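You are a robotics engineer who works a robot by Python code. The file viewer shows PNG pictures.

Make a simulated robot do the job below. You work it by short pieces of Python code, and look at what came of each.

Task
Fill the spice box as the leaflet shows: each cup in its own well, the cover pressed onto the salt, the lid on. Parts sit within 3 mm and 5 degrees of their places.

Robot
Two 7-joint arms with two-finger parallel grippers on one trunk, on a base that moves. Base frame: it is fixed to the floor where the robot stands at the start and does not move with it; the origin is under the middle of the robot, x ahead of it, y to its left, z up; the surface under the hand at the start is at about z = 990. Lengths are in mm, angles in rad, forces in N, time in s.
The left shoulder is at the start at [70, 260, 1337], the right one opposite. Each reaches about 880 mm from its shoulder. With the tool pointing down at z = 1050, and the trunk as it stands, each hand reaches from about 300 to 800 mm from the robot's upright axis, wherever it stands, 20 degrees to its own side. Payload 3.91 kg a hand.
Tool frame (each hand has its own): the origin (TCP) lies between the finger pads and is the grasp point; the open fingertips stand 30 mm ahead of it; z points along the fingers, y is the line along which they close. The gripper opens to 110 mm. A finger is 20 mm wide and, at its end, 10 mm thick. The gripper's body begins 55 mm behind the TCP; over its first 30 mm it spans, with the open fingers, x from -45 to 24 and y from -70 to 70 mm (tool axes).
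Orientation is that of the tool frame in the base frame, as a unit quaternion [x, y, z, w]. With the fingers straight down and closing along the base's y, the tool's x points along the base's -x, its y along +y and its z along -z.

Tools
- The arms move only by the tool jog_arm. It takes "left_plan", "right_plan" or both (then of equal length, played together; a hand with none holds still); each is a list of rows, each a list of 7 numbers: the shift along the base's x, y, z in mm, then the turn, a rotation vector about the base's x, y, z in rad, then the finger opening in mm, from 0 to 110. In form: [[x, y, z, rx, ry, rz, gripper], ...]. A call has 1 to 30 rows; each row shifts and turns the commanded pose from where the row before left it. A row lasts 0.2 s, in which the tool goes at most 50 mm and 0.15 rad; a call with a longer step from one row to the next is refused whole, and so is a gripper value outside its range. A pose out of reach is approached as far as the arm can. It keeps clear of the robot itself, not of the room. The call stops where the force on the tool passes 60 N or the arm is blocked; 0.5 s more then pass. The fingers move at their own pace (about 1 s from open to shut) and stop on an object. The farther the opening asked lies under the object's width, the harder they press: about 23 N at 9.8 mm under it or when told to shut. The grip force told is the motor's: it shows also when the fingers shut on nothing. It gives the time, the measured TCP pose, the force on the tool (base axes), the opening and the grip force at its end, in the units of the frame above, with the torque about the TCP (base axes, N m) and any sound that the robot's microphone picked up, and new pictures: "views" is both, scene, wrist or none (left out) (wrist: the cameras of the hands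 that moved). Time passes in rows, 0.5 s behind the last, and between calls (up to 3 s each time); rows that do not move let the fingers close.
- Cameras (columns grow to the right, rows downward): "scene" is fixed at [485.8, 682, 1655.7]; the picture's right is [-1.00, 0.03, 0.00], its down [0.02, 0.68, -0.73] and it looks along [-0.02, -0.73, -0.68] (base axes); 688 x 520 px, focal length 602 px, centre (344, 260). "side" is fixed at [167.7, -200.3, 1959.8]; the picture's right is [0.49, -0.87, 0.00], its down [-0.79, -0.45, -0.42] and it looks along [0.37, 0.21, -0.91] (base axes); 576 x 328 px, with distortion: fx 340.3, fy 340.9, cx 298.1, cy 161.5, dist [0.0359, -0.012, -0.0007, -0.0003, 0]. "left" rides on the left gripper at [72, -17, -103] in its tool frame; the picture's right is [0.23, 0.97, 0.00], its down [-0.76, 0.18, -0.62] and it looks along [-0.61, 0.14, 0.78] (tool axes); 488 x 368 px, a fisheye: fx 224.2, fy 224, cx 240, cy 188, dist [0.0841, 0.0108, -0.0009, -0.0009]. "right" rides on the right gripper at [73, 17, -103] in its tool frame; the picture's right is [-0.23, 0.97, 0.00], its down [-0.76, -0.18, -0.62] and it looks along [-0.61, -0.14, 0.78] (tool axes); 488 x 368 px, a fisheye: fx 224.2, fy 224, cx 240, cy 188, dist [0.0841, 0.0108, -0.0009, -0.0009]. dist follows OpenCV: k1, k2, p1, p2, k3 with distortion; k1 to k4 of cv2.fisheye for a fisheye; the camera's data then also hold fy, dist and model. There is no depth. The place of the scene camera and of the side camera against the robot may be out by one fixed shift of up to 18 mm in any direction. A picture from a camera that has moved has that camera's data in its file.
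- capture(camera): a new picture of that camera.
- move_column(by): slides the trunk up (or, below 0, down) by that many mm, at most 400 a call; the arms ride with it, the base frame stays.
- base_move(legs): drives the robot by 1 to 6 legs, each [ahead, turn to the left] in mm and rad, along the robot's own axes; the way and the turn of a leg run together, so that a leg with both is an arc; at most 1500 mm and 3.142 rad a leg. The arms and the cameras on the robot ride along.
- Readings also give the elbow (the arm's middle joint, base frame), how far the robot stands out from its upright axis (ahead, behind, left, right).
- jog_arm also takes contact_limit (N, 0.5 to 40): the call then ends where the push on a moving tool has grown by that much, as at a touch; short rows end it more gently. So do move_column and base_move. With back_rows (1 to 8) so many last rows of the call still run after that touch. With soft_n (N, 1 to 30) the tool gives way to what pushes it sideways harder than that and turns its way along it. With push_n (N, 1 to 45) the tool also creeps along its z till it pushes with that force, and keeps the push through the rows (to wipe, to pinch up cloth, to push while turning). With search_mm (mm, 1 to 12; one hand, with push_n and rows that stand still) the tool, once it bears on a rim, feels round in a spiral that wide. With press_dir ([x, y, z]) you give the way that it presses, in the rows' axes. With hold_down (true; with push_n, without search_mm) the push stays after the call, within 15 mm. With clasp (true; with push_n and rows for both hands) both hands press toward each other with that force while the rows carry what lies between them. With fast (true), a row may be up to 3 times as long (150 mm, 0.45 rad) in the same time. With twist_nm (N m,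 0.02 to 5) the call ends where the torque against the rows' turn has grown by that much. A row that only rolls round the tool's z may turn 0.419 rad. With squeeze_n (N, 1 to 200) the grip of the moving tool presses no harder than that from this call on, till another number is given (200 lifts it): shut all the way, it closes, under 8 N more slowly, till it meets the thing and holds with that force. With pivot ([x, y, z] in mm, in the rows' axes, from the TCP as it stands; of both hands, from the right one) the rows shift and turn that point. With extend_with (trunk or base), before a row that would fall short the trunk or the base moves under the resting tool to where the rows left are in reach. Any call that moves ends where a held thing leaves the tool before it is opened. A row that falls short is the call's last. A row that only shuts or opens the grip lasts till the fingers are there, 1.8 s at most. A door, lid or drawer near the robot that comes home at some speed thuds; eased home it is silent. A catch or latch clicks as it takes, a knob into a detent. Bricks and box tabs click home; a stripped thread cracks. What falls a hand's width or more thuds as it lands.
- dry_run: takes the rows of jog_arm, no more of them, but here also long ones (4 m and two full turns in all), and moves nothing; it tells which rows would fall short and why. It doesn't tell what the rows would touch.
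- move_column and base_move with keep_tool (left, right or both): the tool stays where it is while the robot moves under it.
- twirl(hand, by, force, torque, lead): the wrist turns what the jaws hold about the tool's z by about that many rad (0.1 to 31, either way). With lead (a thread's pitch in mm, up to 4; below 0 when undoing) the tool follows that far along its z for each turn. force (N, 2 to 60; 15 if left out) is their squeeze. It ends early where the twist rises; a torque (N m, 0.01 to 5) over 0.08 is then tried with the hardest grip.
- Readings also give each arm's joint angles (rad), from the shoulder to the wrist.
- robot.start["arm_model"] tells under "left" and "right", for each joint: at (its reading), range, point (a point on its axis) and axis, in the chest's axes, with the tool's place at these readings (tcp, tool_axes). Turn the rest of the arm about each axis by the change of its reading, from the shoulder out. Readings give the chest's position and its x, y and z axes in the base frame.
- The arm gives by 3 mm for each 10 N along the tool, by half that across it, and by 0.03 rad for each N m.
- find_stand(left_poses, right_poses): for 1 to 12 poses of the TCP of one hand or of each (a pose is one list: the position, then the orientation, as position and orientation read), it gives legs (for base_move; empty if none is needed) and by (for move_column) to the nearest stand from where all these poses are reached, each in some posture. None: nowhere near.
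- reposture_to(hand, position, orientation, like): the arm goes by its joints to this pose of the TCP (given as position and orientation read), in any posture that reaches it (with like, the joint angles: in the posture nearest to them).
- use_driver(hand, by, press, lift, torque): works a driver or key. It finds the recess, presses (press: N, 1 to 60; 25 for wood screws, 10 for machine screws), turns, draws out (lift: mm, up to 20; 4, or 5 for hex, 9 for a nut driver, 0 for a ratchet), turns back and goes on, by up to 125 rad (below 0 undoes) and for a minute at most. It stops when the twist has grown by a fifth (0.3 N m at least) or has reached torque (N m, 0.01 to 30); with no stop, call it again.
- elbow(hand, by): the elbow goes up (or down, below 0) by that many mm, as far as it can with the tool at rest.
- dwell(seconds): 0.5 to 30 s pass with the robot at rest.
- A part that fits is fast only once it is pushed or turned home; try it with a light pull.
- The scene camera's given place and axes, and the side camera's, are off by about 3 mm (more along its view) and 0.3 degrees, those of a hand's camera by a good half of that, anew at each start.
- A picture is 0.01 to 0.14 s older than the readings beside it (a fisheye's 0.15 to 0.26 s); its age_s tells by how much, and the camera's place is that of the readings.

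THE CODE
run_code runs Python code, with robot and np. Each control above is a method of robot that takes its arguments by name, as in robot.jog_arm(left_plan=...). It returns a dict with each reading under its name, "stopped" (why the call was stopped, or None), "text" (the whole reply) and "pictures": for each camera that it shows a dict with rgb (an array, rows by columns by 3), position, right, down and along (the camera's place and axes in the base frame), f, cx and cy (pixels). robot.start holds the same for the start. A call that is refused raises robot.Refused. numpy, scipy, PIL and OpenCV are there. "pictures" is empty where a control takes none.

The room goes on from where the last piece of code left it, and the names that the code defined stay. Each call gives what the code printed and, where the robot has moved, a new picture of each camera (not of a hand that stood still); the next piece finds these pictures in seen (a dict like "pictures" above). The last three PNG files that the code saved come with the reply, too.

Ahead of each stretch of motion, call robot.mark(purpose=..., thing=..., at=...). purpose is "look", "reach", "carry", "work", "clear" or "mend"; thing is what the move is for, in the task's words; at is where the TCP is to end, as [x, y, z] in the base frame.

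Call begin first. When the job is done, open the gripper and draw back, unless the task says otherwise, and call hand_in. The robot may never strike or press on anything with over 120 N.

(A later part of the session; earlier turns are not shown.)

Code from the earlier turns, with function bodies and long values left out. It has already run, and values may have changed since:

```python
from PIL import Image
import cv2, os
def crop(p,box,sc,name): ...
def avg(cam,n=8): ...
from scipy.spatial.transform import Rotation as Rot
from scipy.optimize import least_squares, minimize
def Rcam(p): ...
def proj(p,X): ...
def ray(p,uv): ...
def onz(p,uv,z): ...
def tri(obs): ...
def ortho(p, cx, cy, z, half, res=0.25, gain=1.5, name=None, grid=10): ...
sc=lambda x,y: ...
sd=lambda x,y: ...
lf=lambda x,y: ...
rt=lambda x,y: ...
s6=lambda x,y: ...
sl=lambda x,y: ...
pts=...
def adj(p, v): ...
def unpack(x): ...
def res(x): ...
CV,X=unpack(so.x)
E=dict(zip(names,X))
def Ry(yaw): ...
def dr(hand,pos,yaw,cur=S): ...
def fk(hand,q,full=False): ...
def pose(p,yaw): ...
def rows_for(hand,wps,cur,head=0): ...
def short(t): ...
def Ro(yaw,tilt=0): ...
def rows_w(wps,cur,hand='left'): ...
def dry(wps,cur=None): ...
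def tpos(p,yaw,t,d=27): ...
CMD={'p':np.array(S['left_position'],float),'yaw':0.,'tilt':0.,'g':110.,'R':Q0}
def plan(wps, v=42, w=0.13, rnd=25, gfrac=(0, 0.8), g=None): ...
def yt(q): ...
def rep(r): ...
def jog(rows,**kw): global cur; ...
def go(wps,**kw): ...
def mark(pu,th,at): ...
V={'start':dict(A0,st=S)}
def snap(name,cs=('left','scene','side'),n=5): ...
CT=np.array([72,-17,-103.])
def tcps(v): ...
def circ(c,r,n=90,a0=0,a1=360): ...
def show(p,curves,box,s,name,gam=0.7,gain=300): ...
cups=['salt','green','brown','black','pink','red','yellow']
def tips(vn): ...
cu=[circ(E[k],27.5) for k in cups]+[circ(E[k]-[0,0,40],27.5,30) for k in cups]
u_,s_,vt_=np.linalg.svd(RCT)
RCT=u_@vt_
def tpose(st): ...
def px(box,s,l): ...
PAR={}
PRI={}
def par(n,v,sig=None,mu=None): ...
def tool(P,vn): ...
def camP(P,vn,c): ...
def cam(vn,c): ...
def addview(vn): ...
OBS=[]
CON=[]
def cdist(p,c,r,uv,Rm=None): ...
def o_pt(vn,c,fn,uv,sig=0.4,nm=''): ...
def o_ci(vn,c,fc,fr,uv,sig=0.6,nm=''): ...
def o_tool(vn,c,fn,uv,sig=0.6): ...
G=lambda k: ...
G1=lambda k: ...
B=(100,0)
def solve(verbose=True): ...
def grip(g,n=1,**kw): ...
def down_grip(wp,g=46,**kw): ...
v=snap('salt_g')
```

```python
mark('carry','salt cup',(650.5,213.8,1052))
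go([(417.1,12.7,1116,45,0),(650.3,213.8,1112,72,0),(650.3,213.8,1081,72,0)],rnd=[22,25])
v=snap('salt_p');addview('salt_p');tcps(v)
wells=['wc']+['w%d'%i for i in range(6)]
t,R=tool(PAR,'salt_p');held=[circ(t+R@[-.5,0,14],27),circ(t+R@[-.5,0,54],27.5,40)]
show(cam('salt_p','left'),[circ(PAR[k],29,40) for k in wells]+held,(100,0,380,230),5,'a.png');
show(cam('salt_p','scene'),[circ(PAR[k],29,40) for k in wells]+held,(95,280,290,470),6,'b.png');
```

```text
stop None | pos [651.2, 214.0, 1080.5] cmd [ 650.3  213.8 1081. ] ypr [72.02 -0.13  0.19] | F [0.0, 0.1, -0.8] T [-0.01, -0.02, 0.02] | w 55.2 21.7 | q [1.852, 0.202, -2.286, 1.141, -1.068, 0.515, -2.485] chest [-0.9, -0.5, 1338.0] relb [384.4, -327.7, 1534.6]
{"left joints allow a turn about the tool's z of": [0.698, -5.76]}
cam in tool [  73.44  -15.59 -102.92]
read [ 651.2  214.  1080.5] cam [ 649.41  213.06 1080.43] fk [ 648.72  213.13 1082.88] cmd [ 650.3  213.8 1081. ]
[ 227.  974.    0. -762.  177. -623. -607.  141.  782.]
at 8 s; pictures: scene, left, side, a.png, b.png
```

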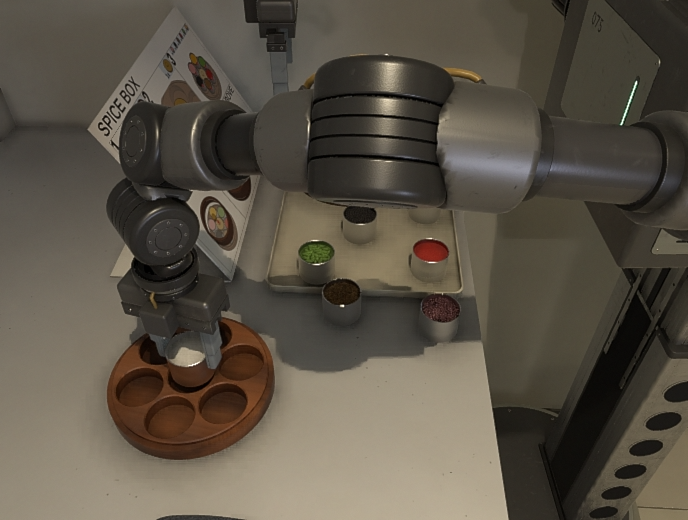

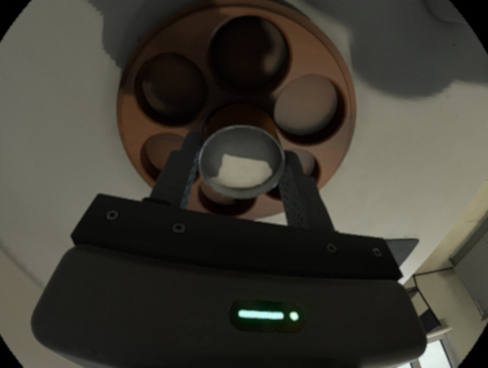

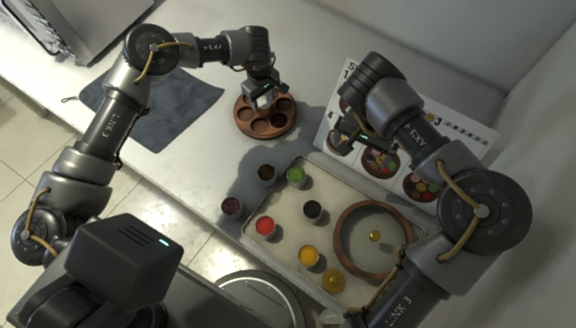

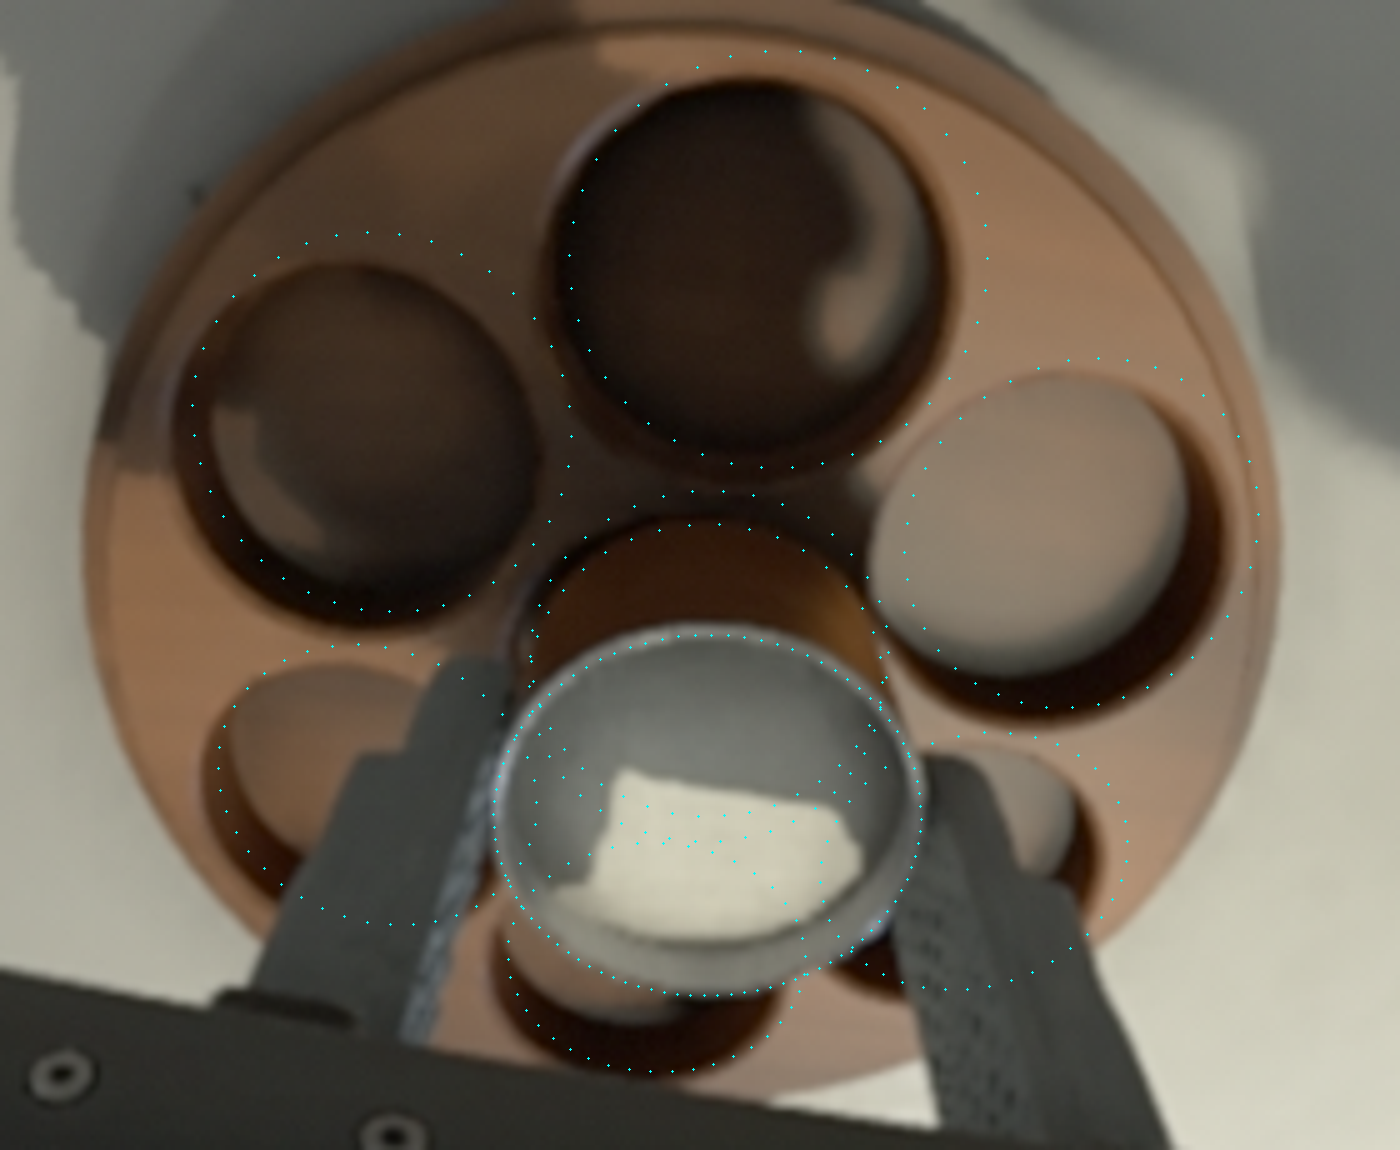

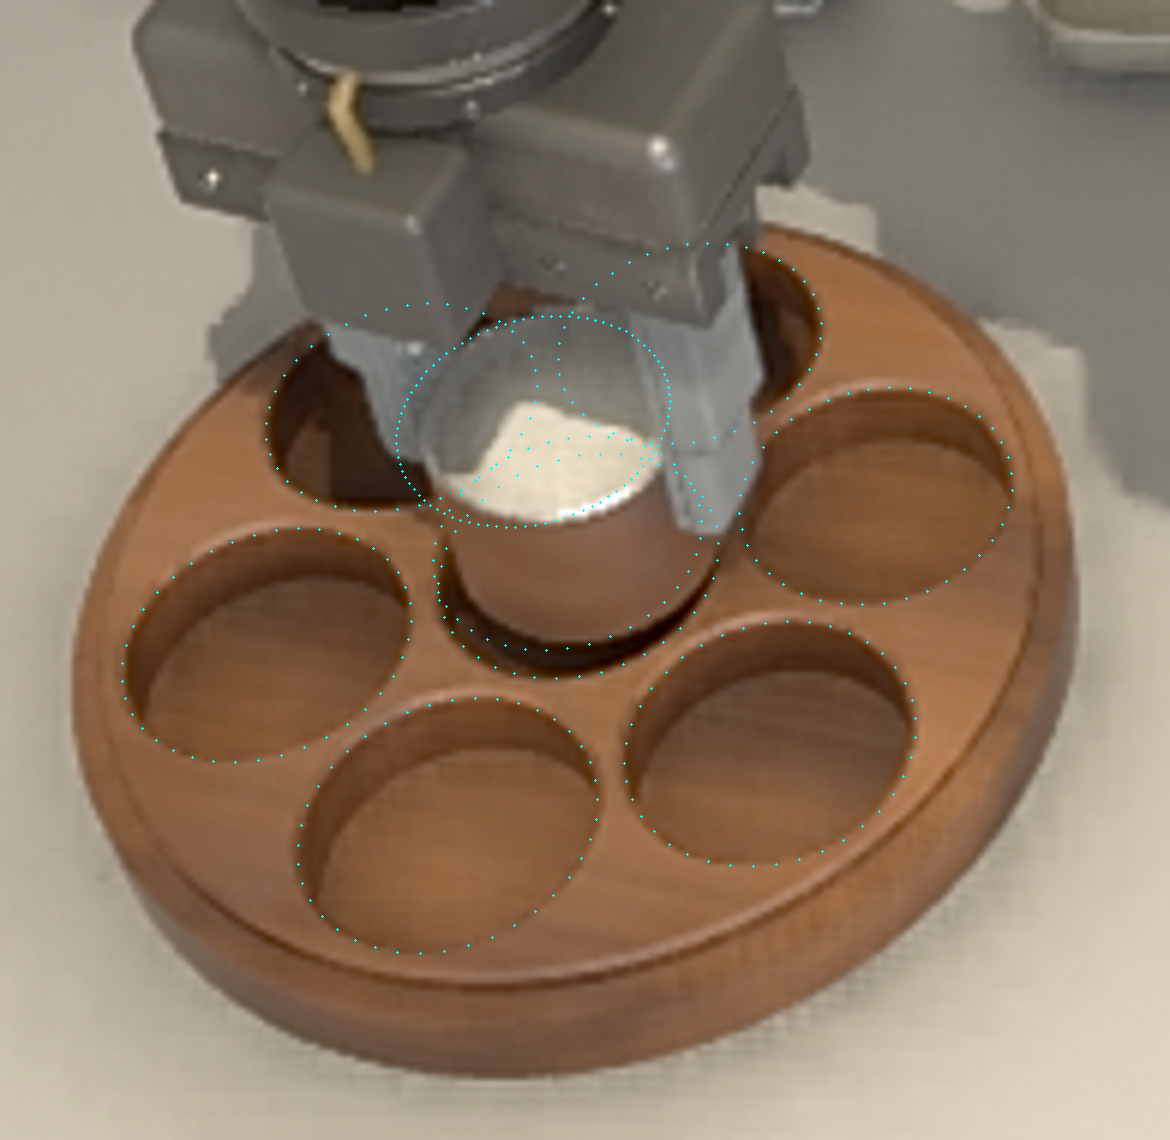

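```python
FKO=np.array([1.4,0.8,-2.0])
def fused(v):
    if 'tp' not in v:
        st=v['st'];R=Rot.from_quat(st['left_orientation']).as_matrix()
        p,Rf=fk('left',st['left_joint angles'])
        v['tp']=(0.5*(p+st['chest position']+FKO)+0.3*np.array(st['left_position'])+0.2*(v['left']['position']-R@CT),R)
    return v['tp']
def tool(P,vn):
    p,R=fused(V[vn]);d=P.get('v_'+vn,np.zeros(6))
    return p+d[:3],Rot.from_rotvec(np.radians(d[3:])).as_matrix()@R
def HT(vn,k,dz=0):
    def f(P): t,R=tool(P,vn);return t+R@(P[k]+[0,0,dz if not isinstance(dz,str) else P[dz][0]])
    return f
par('rw',28.8,1);par('hex',[63.5,16],2);par('h_salt',[0,0,14],[3,.2,3]);par('hc',40,1.5);par('rb',27.3,.4)
CON.append(lambda P:np.concatenate([P['w%d'%i][:2]-P['wc'][:2]-P['hex'][0]*np.array([np.cos(np.radians(P['hex'][1]+180-60*i)),np.sin(np.radians(P['hex'][1]+180-60*i))]) for i in range(6)])/0.05)
for k,l in dict(w5=[(750,78),(620,125),(550,270),(735,485),(870,440),(948,285),(900,148)],w4=[(345,262),(215,322),(175,425),(240,565),(370,631),(490,578),(541,455),(470,313)],
  w0=[(1070,371),(870,560),(920,680),(1035,724),(1160,672),(1228,540),(1185,423)],w3=[(335,663),(235,700),(202,785),(250,885)],w2=[(493,965),(550,1055),(635,1081),(730,1055),(783,990)],w1=[(1099,860),(1070,785),(990,745),(880,993)]).items():
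    o_ci('salt_p','left',G(k),G1('rw'),px(B,5,l),nm=k)
o_ci('salt_p','left',HT('salt_p','h_salt'),G1('rc'),px(B,5,[(710,629),(580,670),(497,800),(700,993),(860,935),(922,800),(860,685)]),nm='held')
o_ci('salt_g','left',HT('salt_g','h_salt'),G1('rc'),px(B,4.5,[(640,568),(520,606),(449,720),(500,848),(635,893),(775,842),(829,720),(770,615)]),nm='held')
o_ci('salt_g','left',HT('salt_g','h_salt','hc'),G1('rb'),px(B,4.5,[(635,465),(540,497),(480,580),(730,493),(785,570)]),nm='heldb')
o_ci('salt_g','left',G('black'),G1('rc'),px(B,4.5,[(150,411),(20,365),(290,350),(356,170),(335,60),(290,5)]),nm='black')
o_ci('salt_g','left',G('red'),G1('rc'),px(B,4.5,[(1280,174),(1175,208),(1090,305),(1068,410),(1130,548),(1240,588),(1370,520),(1433,330),(1385,218)]),nm='red')
B2=(95,280)
o_ci('salt_p','scene',HT('salt_p','h_salt','hc'),G1('rb'),px(B2,6,[(460,585),(500,628),(570,643),(640,627),(700,580)]),0.5,nm='heldb')
o_ci('salt_p','scene',HT('salt_p','h_salt'),G1('rc'),px(B2,6,[(545,519),(620,497),(660,462),(428,460),(582,310)]),0.7,nm='held')
for k,l in dict(w3=[(300,528),(190,560),(125,670),(230,762),(350,722),(411,615)],w2=[(470,697),(350,745),(297,850),(420,953),(550,890),(599,790)],w1=[(780,621),(670,660),(626,750),(750,865),(870,820),(913,730)],w0=[(895,390),(790,420),(865,603),(970,565),(1012,485)]).items():
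    o_ci('salt_p','scene',G(k),G1('rw'),px(B2,6,l),0.5,nm=k)
CON.append(lambda P:(HT('salt_g','h_salt')(P)-P['salt'])/np.array([.7,.7,.2]))
solve()
print('held',HT('salt_p','h_salt','hc')(PAR),'tool',tool(PAR,'salt_p')[0])
```

```text
shift [-11.46   5.41  -8.42] +- [2.26 2.33 2.58]
scene [ 0.89  0.34  3.57  0.05  0.1  -0.3 ] +- [1.81 1.8  2.28]
side [-0.75 -1.29 -1.11  0.31 -0.07  0.12] +- [1.83 1.82 2.24]
left [-0.52 -0.75 -3.74  0.16 -0.01  0.26] +- [0.33 0.39 0.55]
right [ 1.83  1.76  2.81 -0.15  0.09  0.18] +- [0.97 0.99 0.93]
salt [ 417.44   12.14 1034.85] +- [0.42 0.43 0.6 ]
green [ 495.31    7.96 1034.84] +- [0.52 0.58 0.6 ]
brown [ 458.89   88.65 1030.49] +- [0.51 0.53 0.7 ]
black [ 425.16  -83.38 1034.85] +- [0.47 0.5  0.6 ]
pink [ 322.34  122.05 1030.49] +- [0.64 0.69 0.7 ]
red [ 321.21    8.   1034.85] +- [0.51 0.47 0.6 ]
yellow [ 310.33 -133.56 1034.85] +- [0.81 1.   0.6 ]
cover [ 291.08 -219.73 1009.87] +- [0.91 1.3  1.45]
lid [ 436.49 -263.83 1064.9 ] +- [0.74 1.15 1.26]
wc [ 653.3   216.43 1016.11] +- [0.49 0.5  0.7 ]
w0 [ 592.03  198.78 1016.13] +- [0.44 0.46 0.7 ]
w1 [ 607.39  260.67 1016.11] +- [0.47 0.53 0.7 ]
w2 [ 668.67  278.31 1016.15] +- [0.54 0.6  0.7 ]
w3 [ 714.56  234.08 1016.13] +- [0.6  0.58 0.7 ]
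w4 [ 699.2   172.18 1016.08] +- [0.57 0.52 0.7 ]
w5 [ 637.94  154.58 1016.09] +- [0.48 0.47 0.7 ]
rc [27.14] +- [0.1]
fa [9.66] +- [0.26]
ft [10.11] +- [0.63]
v_start [ 0.34  0.14  0.72  0.06 -0.14 -0.05] +- [0.43 0.43 0.44]
v_salt_h [ 0.36  0.09 -0.38 -0.03 -0.01  0.03] +- [0.33 0.33 0.37]
v_salt_g [-0.05  0.3  -0.17 -0.02  0.01  0.02] +- [0.34 0.34 0.37]
v_salt_p [-0.92 -0.68 -0.13 -0.14  0.03 -0.04] +- [0.43 0.41 0.42]
rw [28.98] +- [0.11]
hex [63.75 16.06] +- [0.19 0.13]
h_salt [-0.71  0.14 15.18] +- [0.34 0.16 0.52]
hc [41.46] +- [0.72]
rb [27.85] +- [0.22]
bad [('salt_h', 'left', 'tool', array([ 2.8,  0.6, -1.3, -0.3, -1.9, -0. ])), ('salt_p', 'left', 'w5', array([ 1. ,  1.3,  2.3, -0.6,  0.8,  1.7,  1.4])), ('salt_p', 'left', 'w4', array([ 0. ,  0.1,  0.1,  3.3, -0.1,  1.5,  0.5,  1.4])), ('salt_p', 'left', 'w0', array([-2.4, -2.1, -1.2, -1.1,  0.1, -0.7, -1. ])), ('salt_g', 'left', 'red', array([ 0.1,  0.4, -0.6,  0.3,  2. , -1. , -0.8,  1.3,  0.3]))]
held [ 649.3   213.86 1023.9 ] tool [ 649.38  213.1  1080.54]
at 8 s; pictures: none, as the robot has not moved
```

```python
def lower(dxy,steps,lim=4):
    g=CMD['g'];rows=[[0,0,-s,0,0,0,g] for s in steps]
    rows[0][0]+=dxy[0]*.6;rows[0][1]+=dxy[1]*.6;rows[1][0]+=dxy[0]*.4;rows[1][1]+=dxy[1]*.4
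    return jog(rows,contact_limit=lim)
mark('carry','salt cup',(653.4,215.7,1054))
r=lower((4.0,2.6),[1.5,1.5,2,2,2,3,4,4,2,2,1.5,1.5,1.5,1.5,1])
v=snap('salt_s');addview('salt_s');tcps(v)
def held(vn,k): return [circ(HT(vn,k)(PAR),27.1)]
def showbox(vn,extra=[]):
    show(cam(vn,'left'),[circ(PAR[k],29,40) for k in wells]+extra,(80,0,400,230),4.5,'a.png');
    show(cam(vn,'scene'),[circ(PAR[k],29,40) for k in wells]+extra,(95,280,290,470),6,'b.png');
showbox('salt_s',held('salt_s','h_salt'))
```

```text
stop stopped in row 14 (left hand): the force on the tool changed by as much as was asked; the commanded pose now lies on the row's line, as far along as the tool got | pos [653.9, 217.6, 1056.3] cmd [ 654.3  216.4 1050. ] ypr [72.02 -0.13  0.19] | F [-0.3, 0.6, 0.0] T [0.01, 0.01, 0.02] | w 55.2 21.7 | q [1.803, 0.19, -2.302, 1.096, -1.04, 0.506, -2.498] chest [-1.0, -0.7, 1338.0] relb [384.4, -327.7, 1534.6]
{"left joints allow a turn about the tool's z of": [0.698, -5.76], 'stopped in row 14 (left hand)': "the force on the tool changed by as much as was asked; the commanded pose now lies on the row's line, as far along as the tool got"}
cam in tool [  73.27  -17.43 -102.43]
read [ 653.9  217.6 1056.3] cam [ 653.91  216.26 1055.73] fk [ 652.92  215.01 1058.22] cmd [ 653.9  217.6 1056.3]
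[ 229.  973.   -0. -762.  179. -623. -606.  143.  782.]
at 11 s; pictures: scene, left, side, a.png, b.png
```

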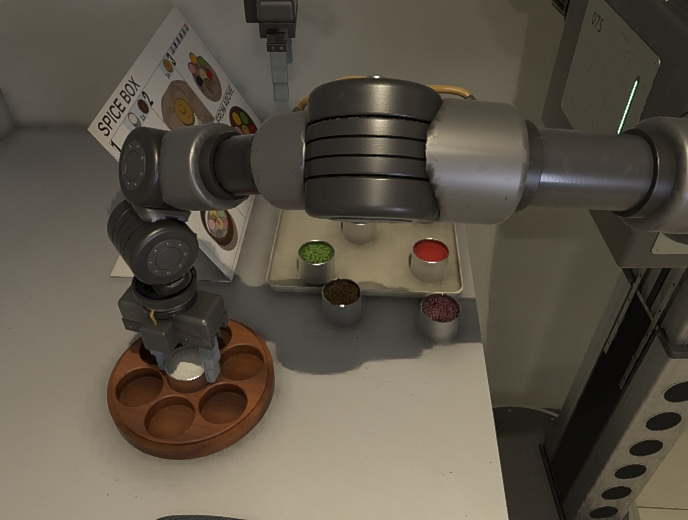

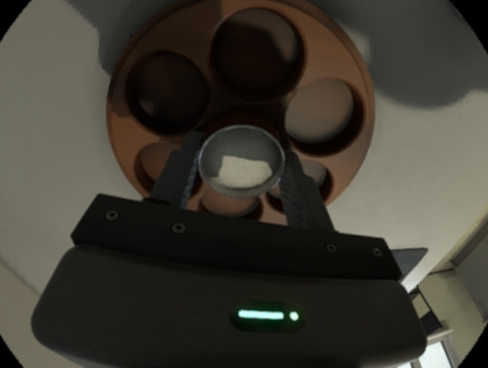

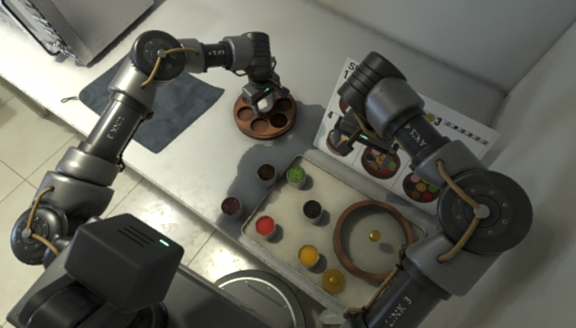

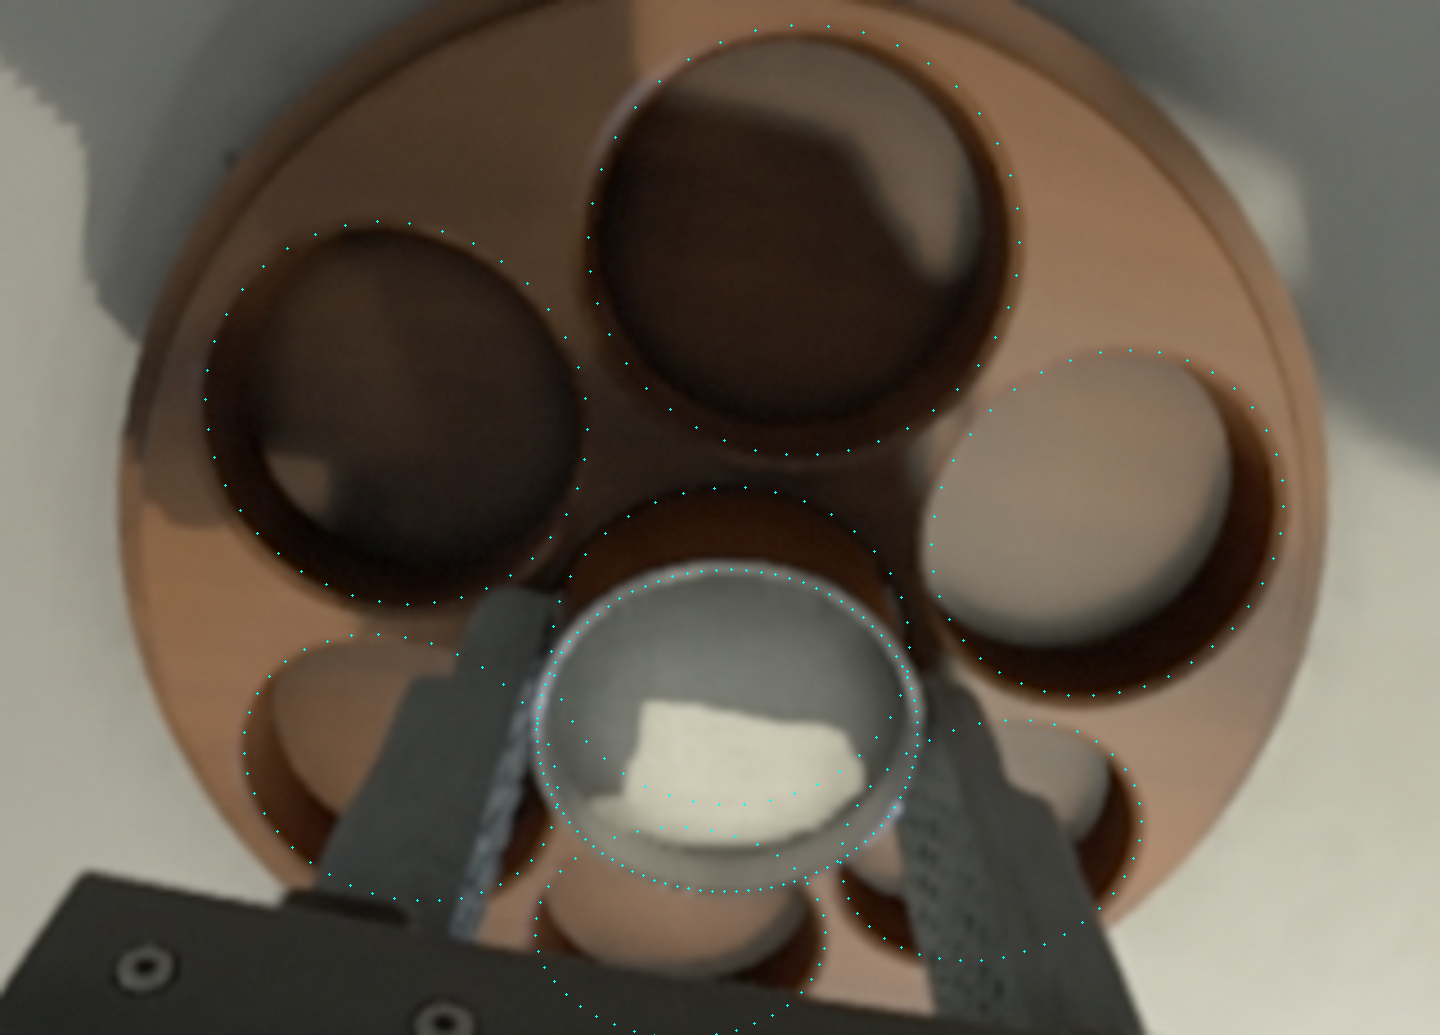

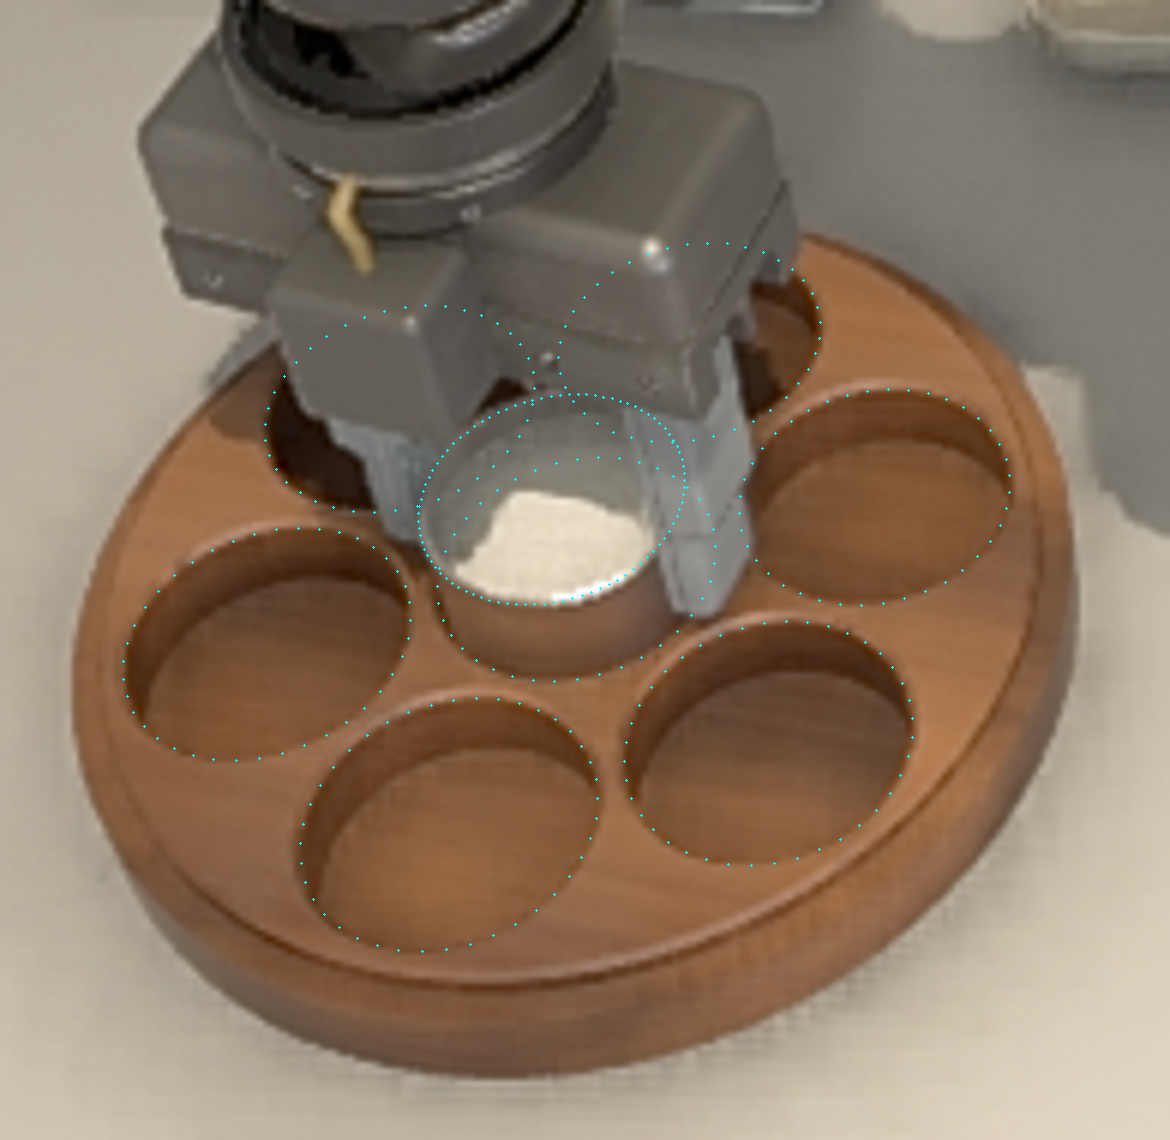

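```python
CMD['p']=np.array([654.3,216.4,1056.0])
def go2(wps,g,zfree=None,**kw):
    rows,Pq=plan(wps,**kw)
    z0=CMD['p'][2]+30 if zfree is None else zfree
    k=int(np.argmax(Pq[:,2]>z0))+2
    for i in range(k,len(rows)): rows[i][6]=float(g)
    assert len(rows)<=30,len(rows)
    t=robot.dry_run(left_plan=rows)['text']
    assert t.startswith('every row'),t
    r=jog(rows);assert not r['stopped'];return r
cy,ct=75,22
tp=tpos((291.1,-219.7,1005),cy,ct,30);print(tp)
wp=[(654.3,216.4,1108,72,0),(400,-30,1108,75,14),(tp[0],tp[1],1100,cy,ct),(tp[0],tp[1],tp[2]+24,cy,ct)]
print(robot.dry_run(left_plan=plan(wp,rnd=[25,60,25])[0])['text'])
mark('clear','salt cup',(654.3,216.4,1056))
grip(66)
mark('reach','cover',tp)
go2(wp,31,rnd=[25,60,25])
v=snap('cov_h');addview('cov_h');tcps(v)
ex=[circ(PAR['cover'],8,30),circ(PAR['cover']-[0,0,10],28.5,60),circ(PAR['yellow'],27)]
show(cam('cov_h','left'),ex,(160,70,320,215),8,'a.png');
show(cam('start','scene'),ex,(400,160,460,225),16,'b.png');
show(cam('start','side'),ex,(290,240,355,300),16,'c.png');
```

```text
[ 294.01 -208.84 1032.82]
every row is in reach
stop None | pos [654.1, 217.6, 1056.1] cmd [ 654.3  216.4 1056. ] ypr [72.02 -0.13  0.19] | F [-0.5, -0.3, 0.2] T [0.01, -0.01, 0.01] | w 66.3 0.0 | q [1.803, 0.19, -2.304, 1.096, -1.04, 0.506, -2.498] chest [-1.0, -0.7, 1338.0] relb [384.4, -327.7, 1534.6]
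{'left_mean force': [-0.06, -0.25, 0.48], 'right_mean force': [0.05, -0.08, 0.01], "left joints allow a turn about the tool's z of": [0.698, -5.76]}
stop None | pos [292.3, -209.6, 1058.0] cmd [ 294.01 -208.84 1056.82] ypr [74.84 21.85 -0.11] | F [-0.1, 0.3, -0.1] T [0.01, 0.05, 0.03] | w 31.3 0.0 | q [1.679, -0.375, -1.792, 1.749, -0.93, -0.058, -1.286] chest [0.1, -1.4, 1337.4] relb [384.4, -327.7, 1534.6]
{"left joints allow a turn about the tool's z of": [1.745, -4.363]}
cam in tool [  72.63  -16.94 -102.5 ]
read [ 292.3 -209.6 1058. ] cam [ 292.04 -210.32 1057.77] fk [ 293.02 -210.84 1058.05] cmd [ 294.01 -208.84 1056.82]
[ 228.  974.    2. -761.  179. -623. -607.  141.  782.]
at 16 s; pictures: scene, left, side, a.png, b.png, c.png
```

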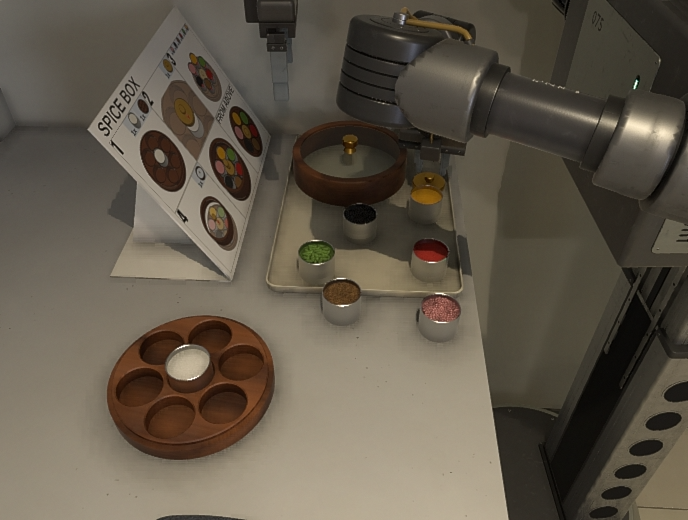

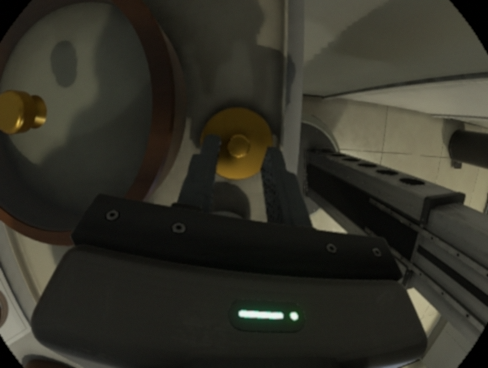

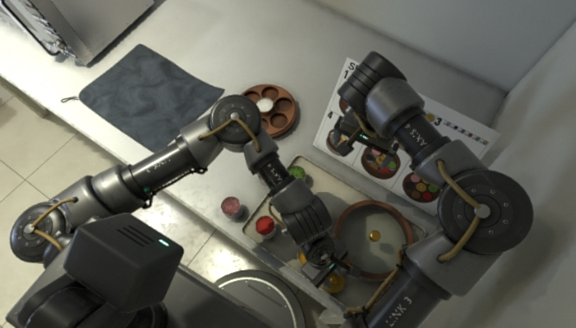

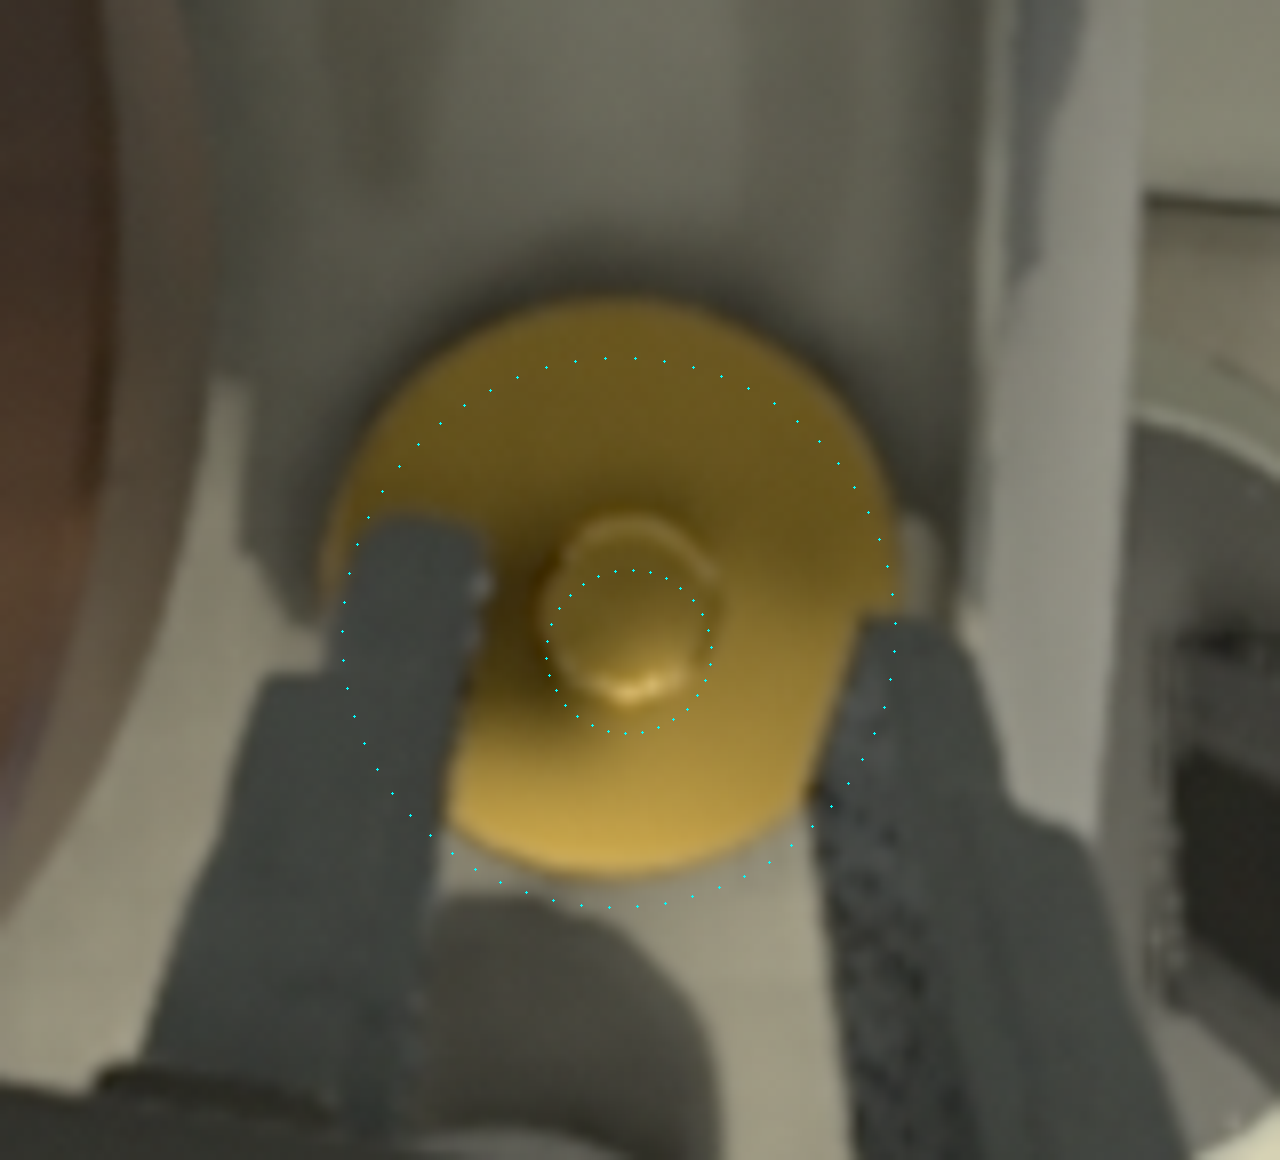

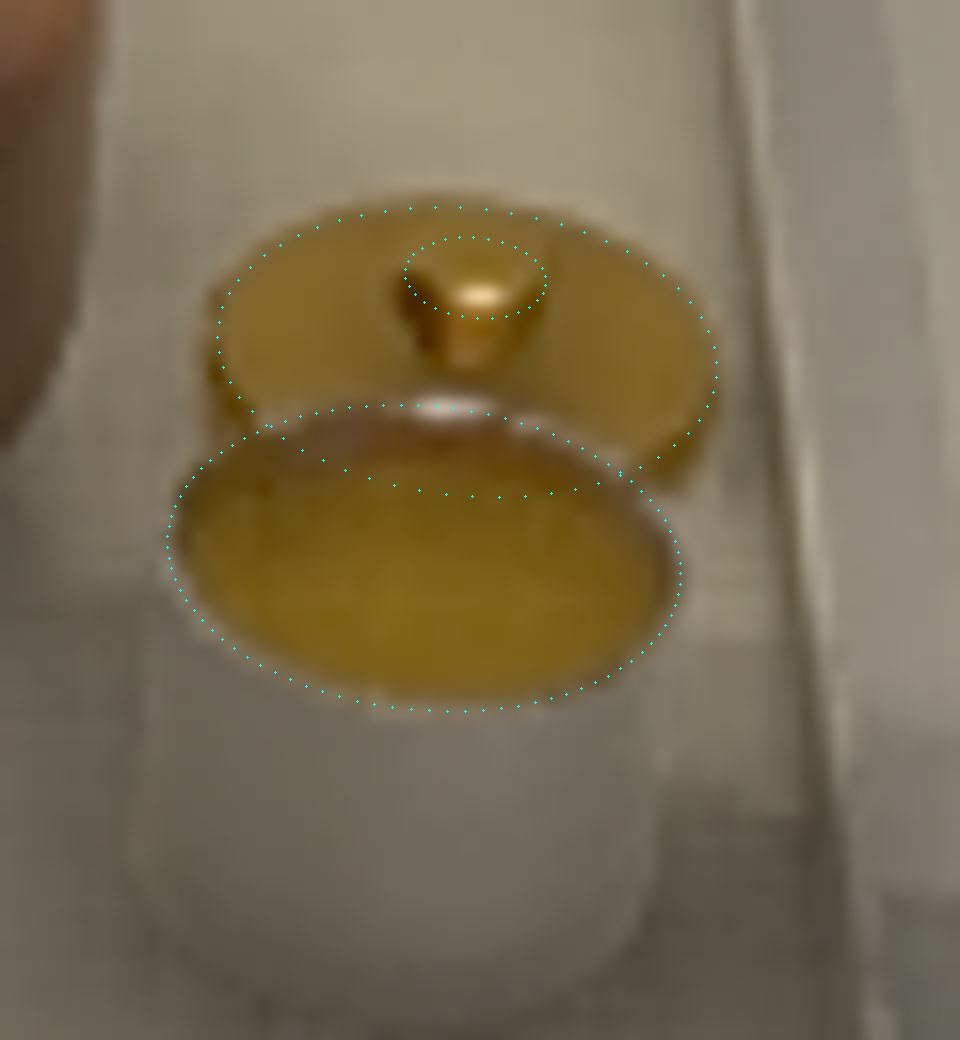

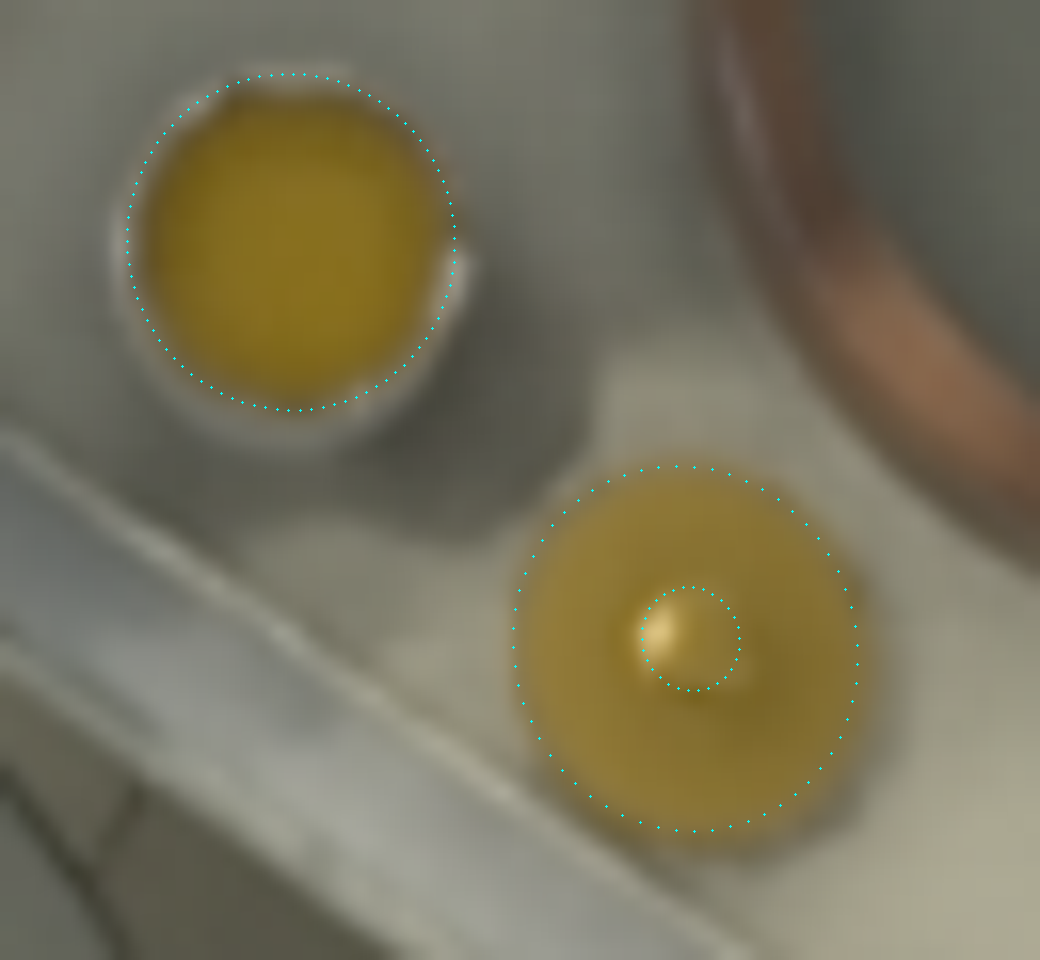

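```python
def nofk(vn):
    v=V[vn];st=v['st'];R=Rot.from_quat(st['left_orientation']).as_matrix()
    v['tp']=(0.6*np.array(st['left_position'])+0.4*(v['left']['position']-R@CT),R)
nofk('cov_h')
par('cp',[291,-223,1000],20);par('rp',30,2);par('rk',9,2)
B3=(160,70)
o_ci('cov_h','left',G('cp'),G1('rp'),px(B3,8,[(610,880),(450,830),(790,808),(903,585),(322,590),(615,295),(410,385),(820,385)]),nm='cp')
o_ci('cov_h','left',G('cover'),G1('rk'),px(B3,8,[(630,514),(540,610),(630,703),(720,605)]),nm='knob')
o_ci('start','scene',G('cp'),G1('rp'),px((400,160),16,[(450,195),(210,325),(727,370),(640,468),(260,420),(290,228),(620,240)]),0.4,nm='cp')
o_ci('start','side',G('cp'),G1('rp'),px((290,240),16,[(680,458),(507,650),(875,660),(700,843)]),0.6,nm='cp')
CON.append(lambda P:(P['cp']-P['cover'])[:2]/0.1)
for k,l in dict(w5=[(795,33),(1013,250),(795,464),(582,240)],w4=[(380,227),(204,400),(410,616),(580,420)],w0=[(1120,347),(1280,510),(1085,703),(922,555)],w3=[(370,640),(240,755)],w1=[(1135,820),(970,961)],w2=[(535,930),(822,935)]).items():
    o_ci('salt_s','left',G(k),G1('rw'),px((80,0),4.5,l),nm=k)
solve()
print(tool(PAR,'cov_h')[0],tool(PAR,'salt_s')[0],HT('salt_s','h_salt')(PAR))
def ftips(vn):
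    t,R=tool(PAR,vn);w=V[vn]['st']['left_gripper_width']/2
    return np.array([t+R@[x,y,30] for x in(-10,10) for y in (-w-10,-w,w,w+10)])
show(cam('cov_h','scene'),[ftips('cov_h')],(395,135,465,225),12,'a.png');
show(cam('cov_h','scene'),[],(285,110,415,215),10,'b.png');
show(cam('start','scene'),[],(335,105,395,205),10,'c.png');
```

```text
shift [-12.25   6.01  -5.5 ] +- [2.2 2.3 2.4]
scene [ 0.89  1.27  3.    0.01  0.05 -0.36] +- [1.8  1.78 2.26]
side [-0.08 -1.15 -2.8   0.26 -0.03  0.07] +- [1.82 1.81 2.17]
left [-0.58 -0.75 -4.21  0.14 -0.01  0.24] +- [0.32 0.38 0.52]
right [ 1.33  2.38  2.28 -0.18  0.11  0.13] +- [0.95 0.97 0.9 ]
salt [ 417.36   11.91 1034.76] +- [0.38 0.42 0.59]
green [ 495.46    7.63 1034.75] +- [0.48 0.55 0.59]
brown [ 458.82   88.59 1030.5 ] +- [0.48 0.52 0.69]
black [ 425.17  -83.93 1034.76] +- [0.41 0.47 0.59]
pink [ 321.74  121.97 1030.5 ] +- [0.59 0.66 0.69]
red [ 320.8     7.72 1034.76] +- [0.45 0.46 0.59]
yellow [ 309.88 -134.7  1034.76] +- [0.71 0.94 0.59]
cover [ 290.22 -223.16 1008.5 ] +- [0.48 0.52 1.19]
lid [ 436.72 -265.28 1064.45] +- [0.63 1.04 1.23]
wc [ 653.83  216.87 1015.79] +- [0.39 0.43 0.64]
w0 [ 592.42  199.05 1015.8 ] +- [0.36 0.4  0.64]
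w1 [ 607.71  261.16 1015.78] +- [0.38 0.46 0.64]
w2 [ 669.13  278.96 1015.83] +- [0.43 0.52 0.64]
w3 [ 715.26  234.68 1015.82] +- [0.47 0.49 0.64]
w4 [ 699.95  172.58 1015.76] +- [0.45 0.44 0.64]
w5 [ 638.53  154.82 1015.77] +- [0.38 0.4  0.64]
rc [27.23] +- [0.09]
fa [9.69] +- [0.26]
ft [10.18] +- [0.63]
v_start [ 0.25  0.21  0.9   0.05 -0.14 -0.03] +- [0.43 0.42 0.43]
v_salt_h [ 0.21 -0.14 -0.33 -0.04 -0.    0.04] +- [0.3  0.32 0.37]
v_salt_g [-0.18  0.08 -0.18 -0.02  0.02  0.03] +- [0.31 0.33 0.36]
v_salt_p [-0.51 -0.38 -0.11 -0.13  0.01 -0.01] +- [0.34 0.34 0.36]
rw [29.18] +- [0.1]
hex [63.94 16.16] +- [0.17 0.11]
h_salt [-0.79  0.11 15.26] +- [0.33 0.16 0.52]
hc [41.69] +- [0.72]
rb [27.93] +- [0.22]
v_salt_s [-0.31 -0.46 -0.22 -0.01  0.02 -0.06] +- [0.35 0.34 0.38]
v_cov_h [ 0.25  0.6  -0.09  0.03  0.    0.  ] +- [0.42 0.46 0.49]
cp [ 290.26 -223.2   998.66] +- [0.47 0.52 0.96]
rp [30.07] +- [0.2]
rk [9.07] +- [0.24]
bad [('salt_h', 'left', 'tool', array([ 3.2,  0.6, -1.4, -0.3, -2. , -0.1])), ('salt_p', 'left', 'w5', array([ 1. ,  1.4,  2.7, -0.3,  1. ,  1.6,  1.3])), ('salt_p', 'left', 'w4', array([-0. ,  0.1,  0.2,  3.5,  0.2,  1.8,  0.6,  1.4])), ('salt_p', 'left', 'w0', array([-2.2, -1.7, -0.9, -1. ,  0. , -0.8, -1. ])), ('salt_s', 'left', 'w0', array([-2.6, -0.9, -1.2, -1.1]))]
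[ 292.44 -209.29 1057.82] [ 653.81  215.98 1055.93] [ 653.9   216.81 1040.67]
at 16 s; pictures: a.png, b.png, c.png
```

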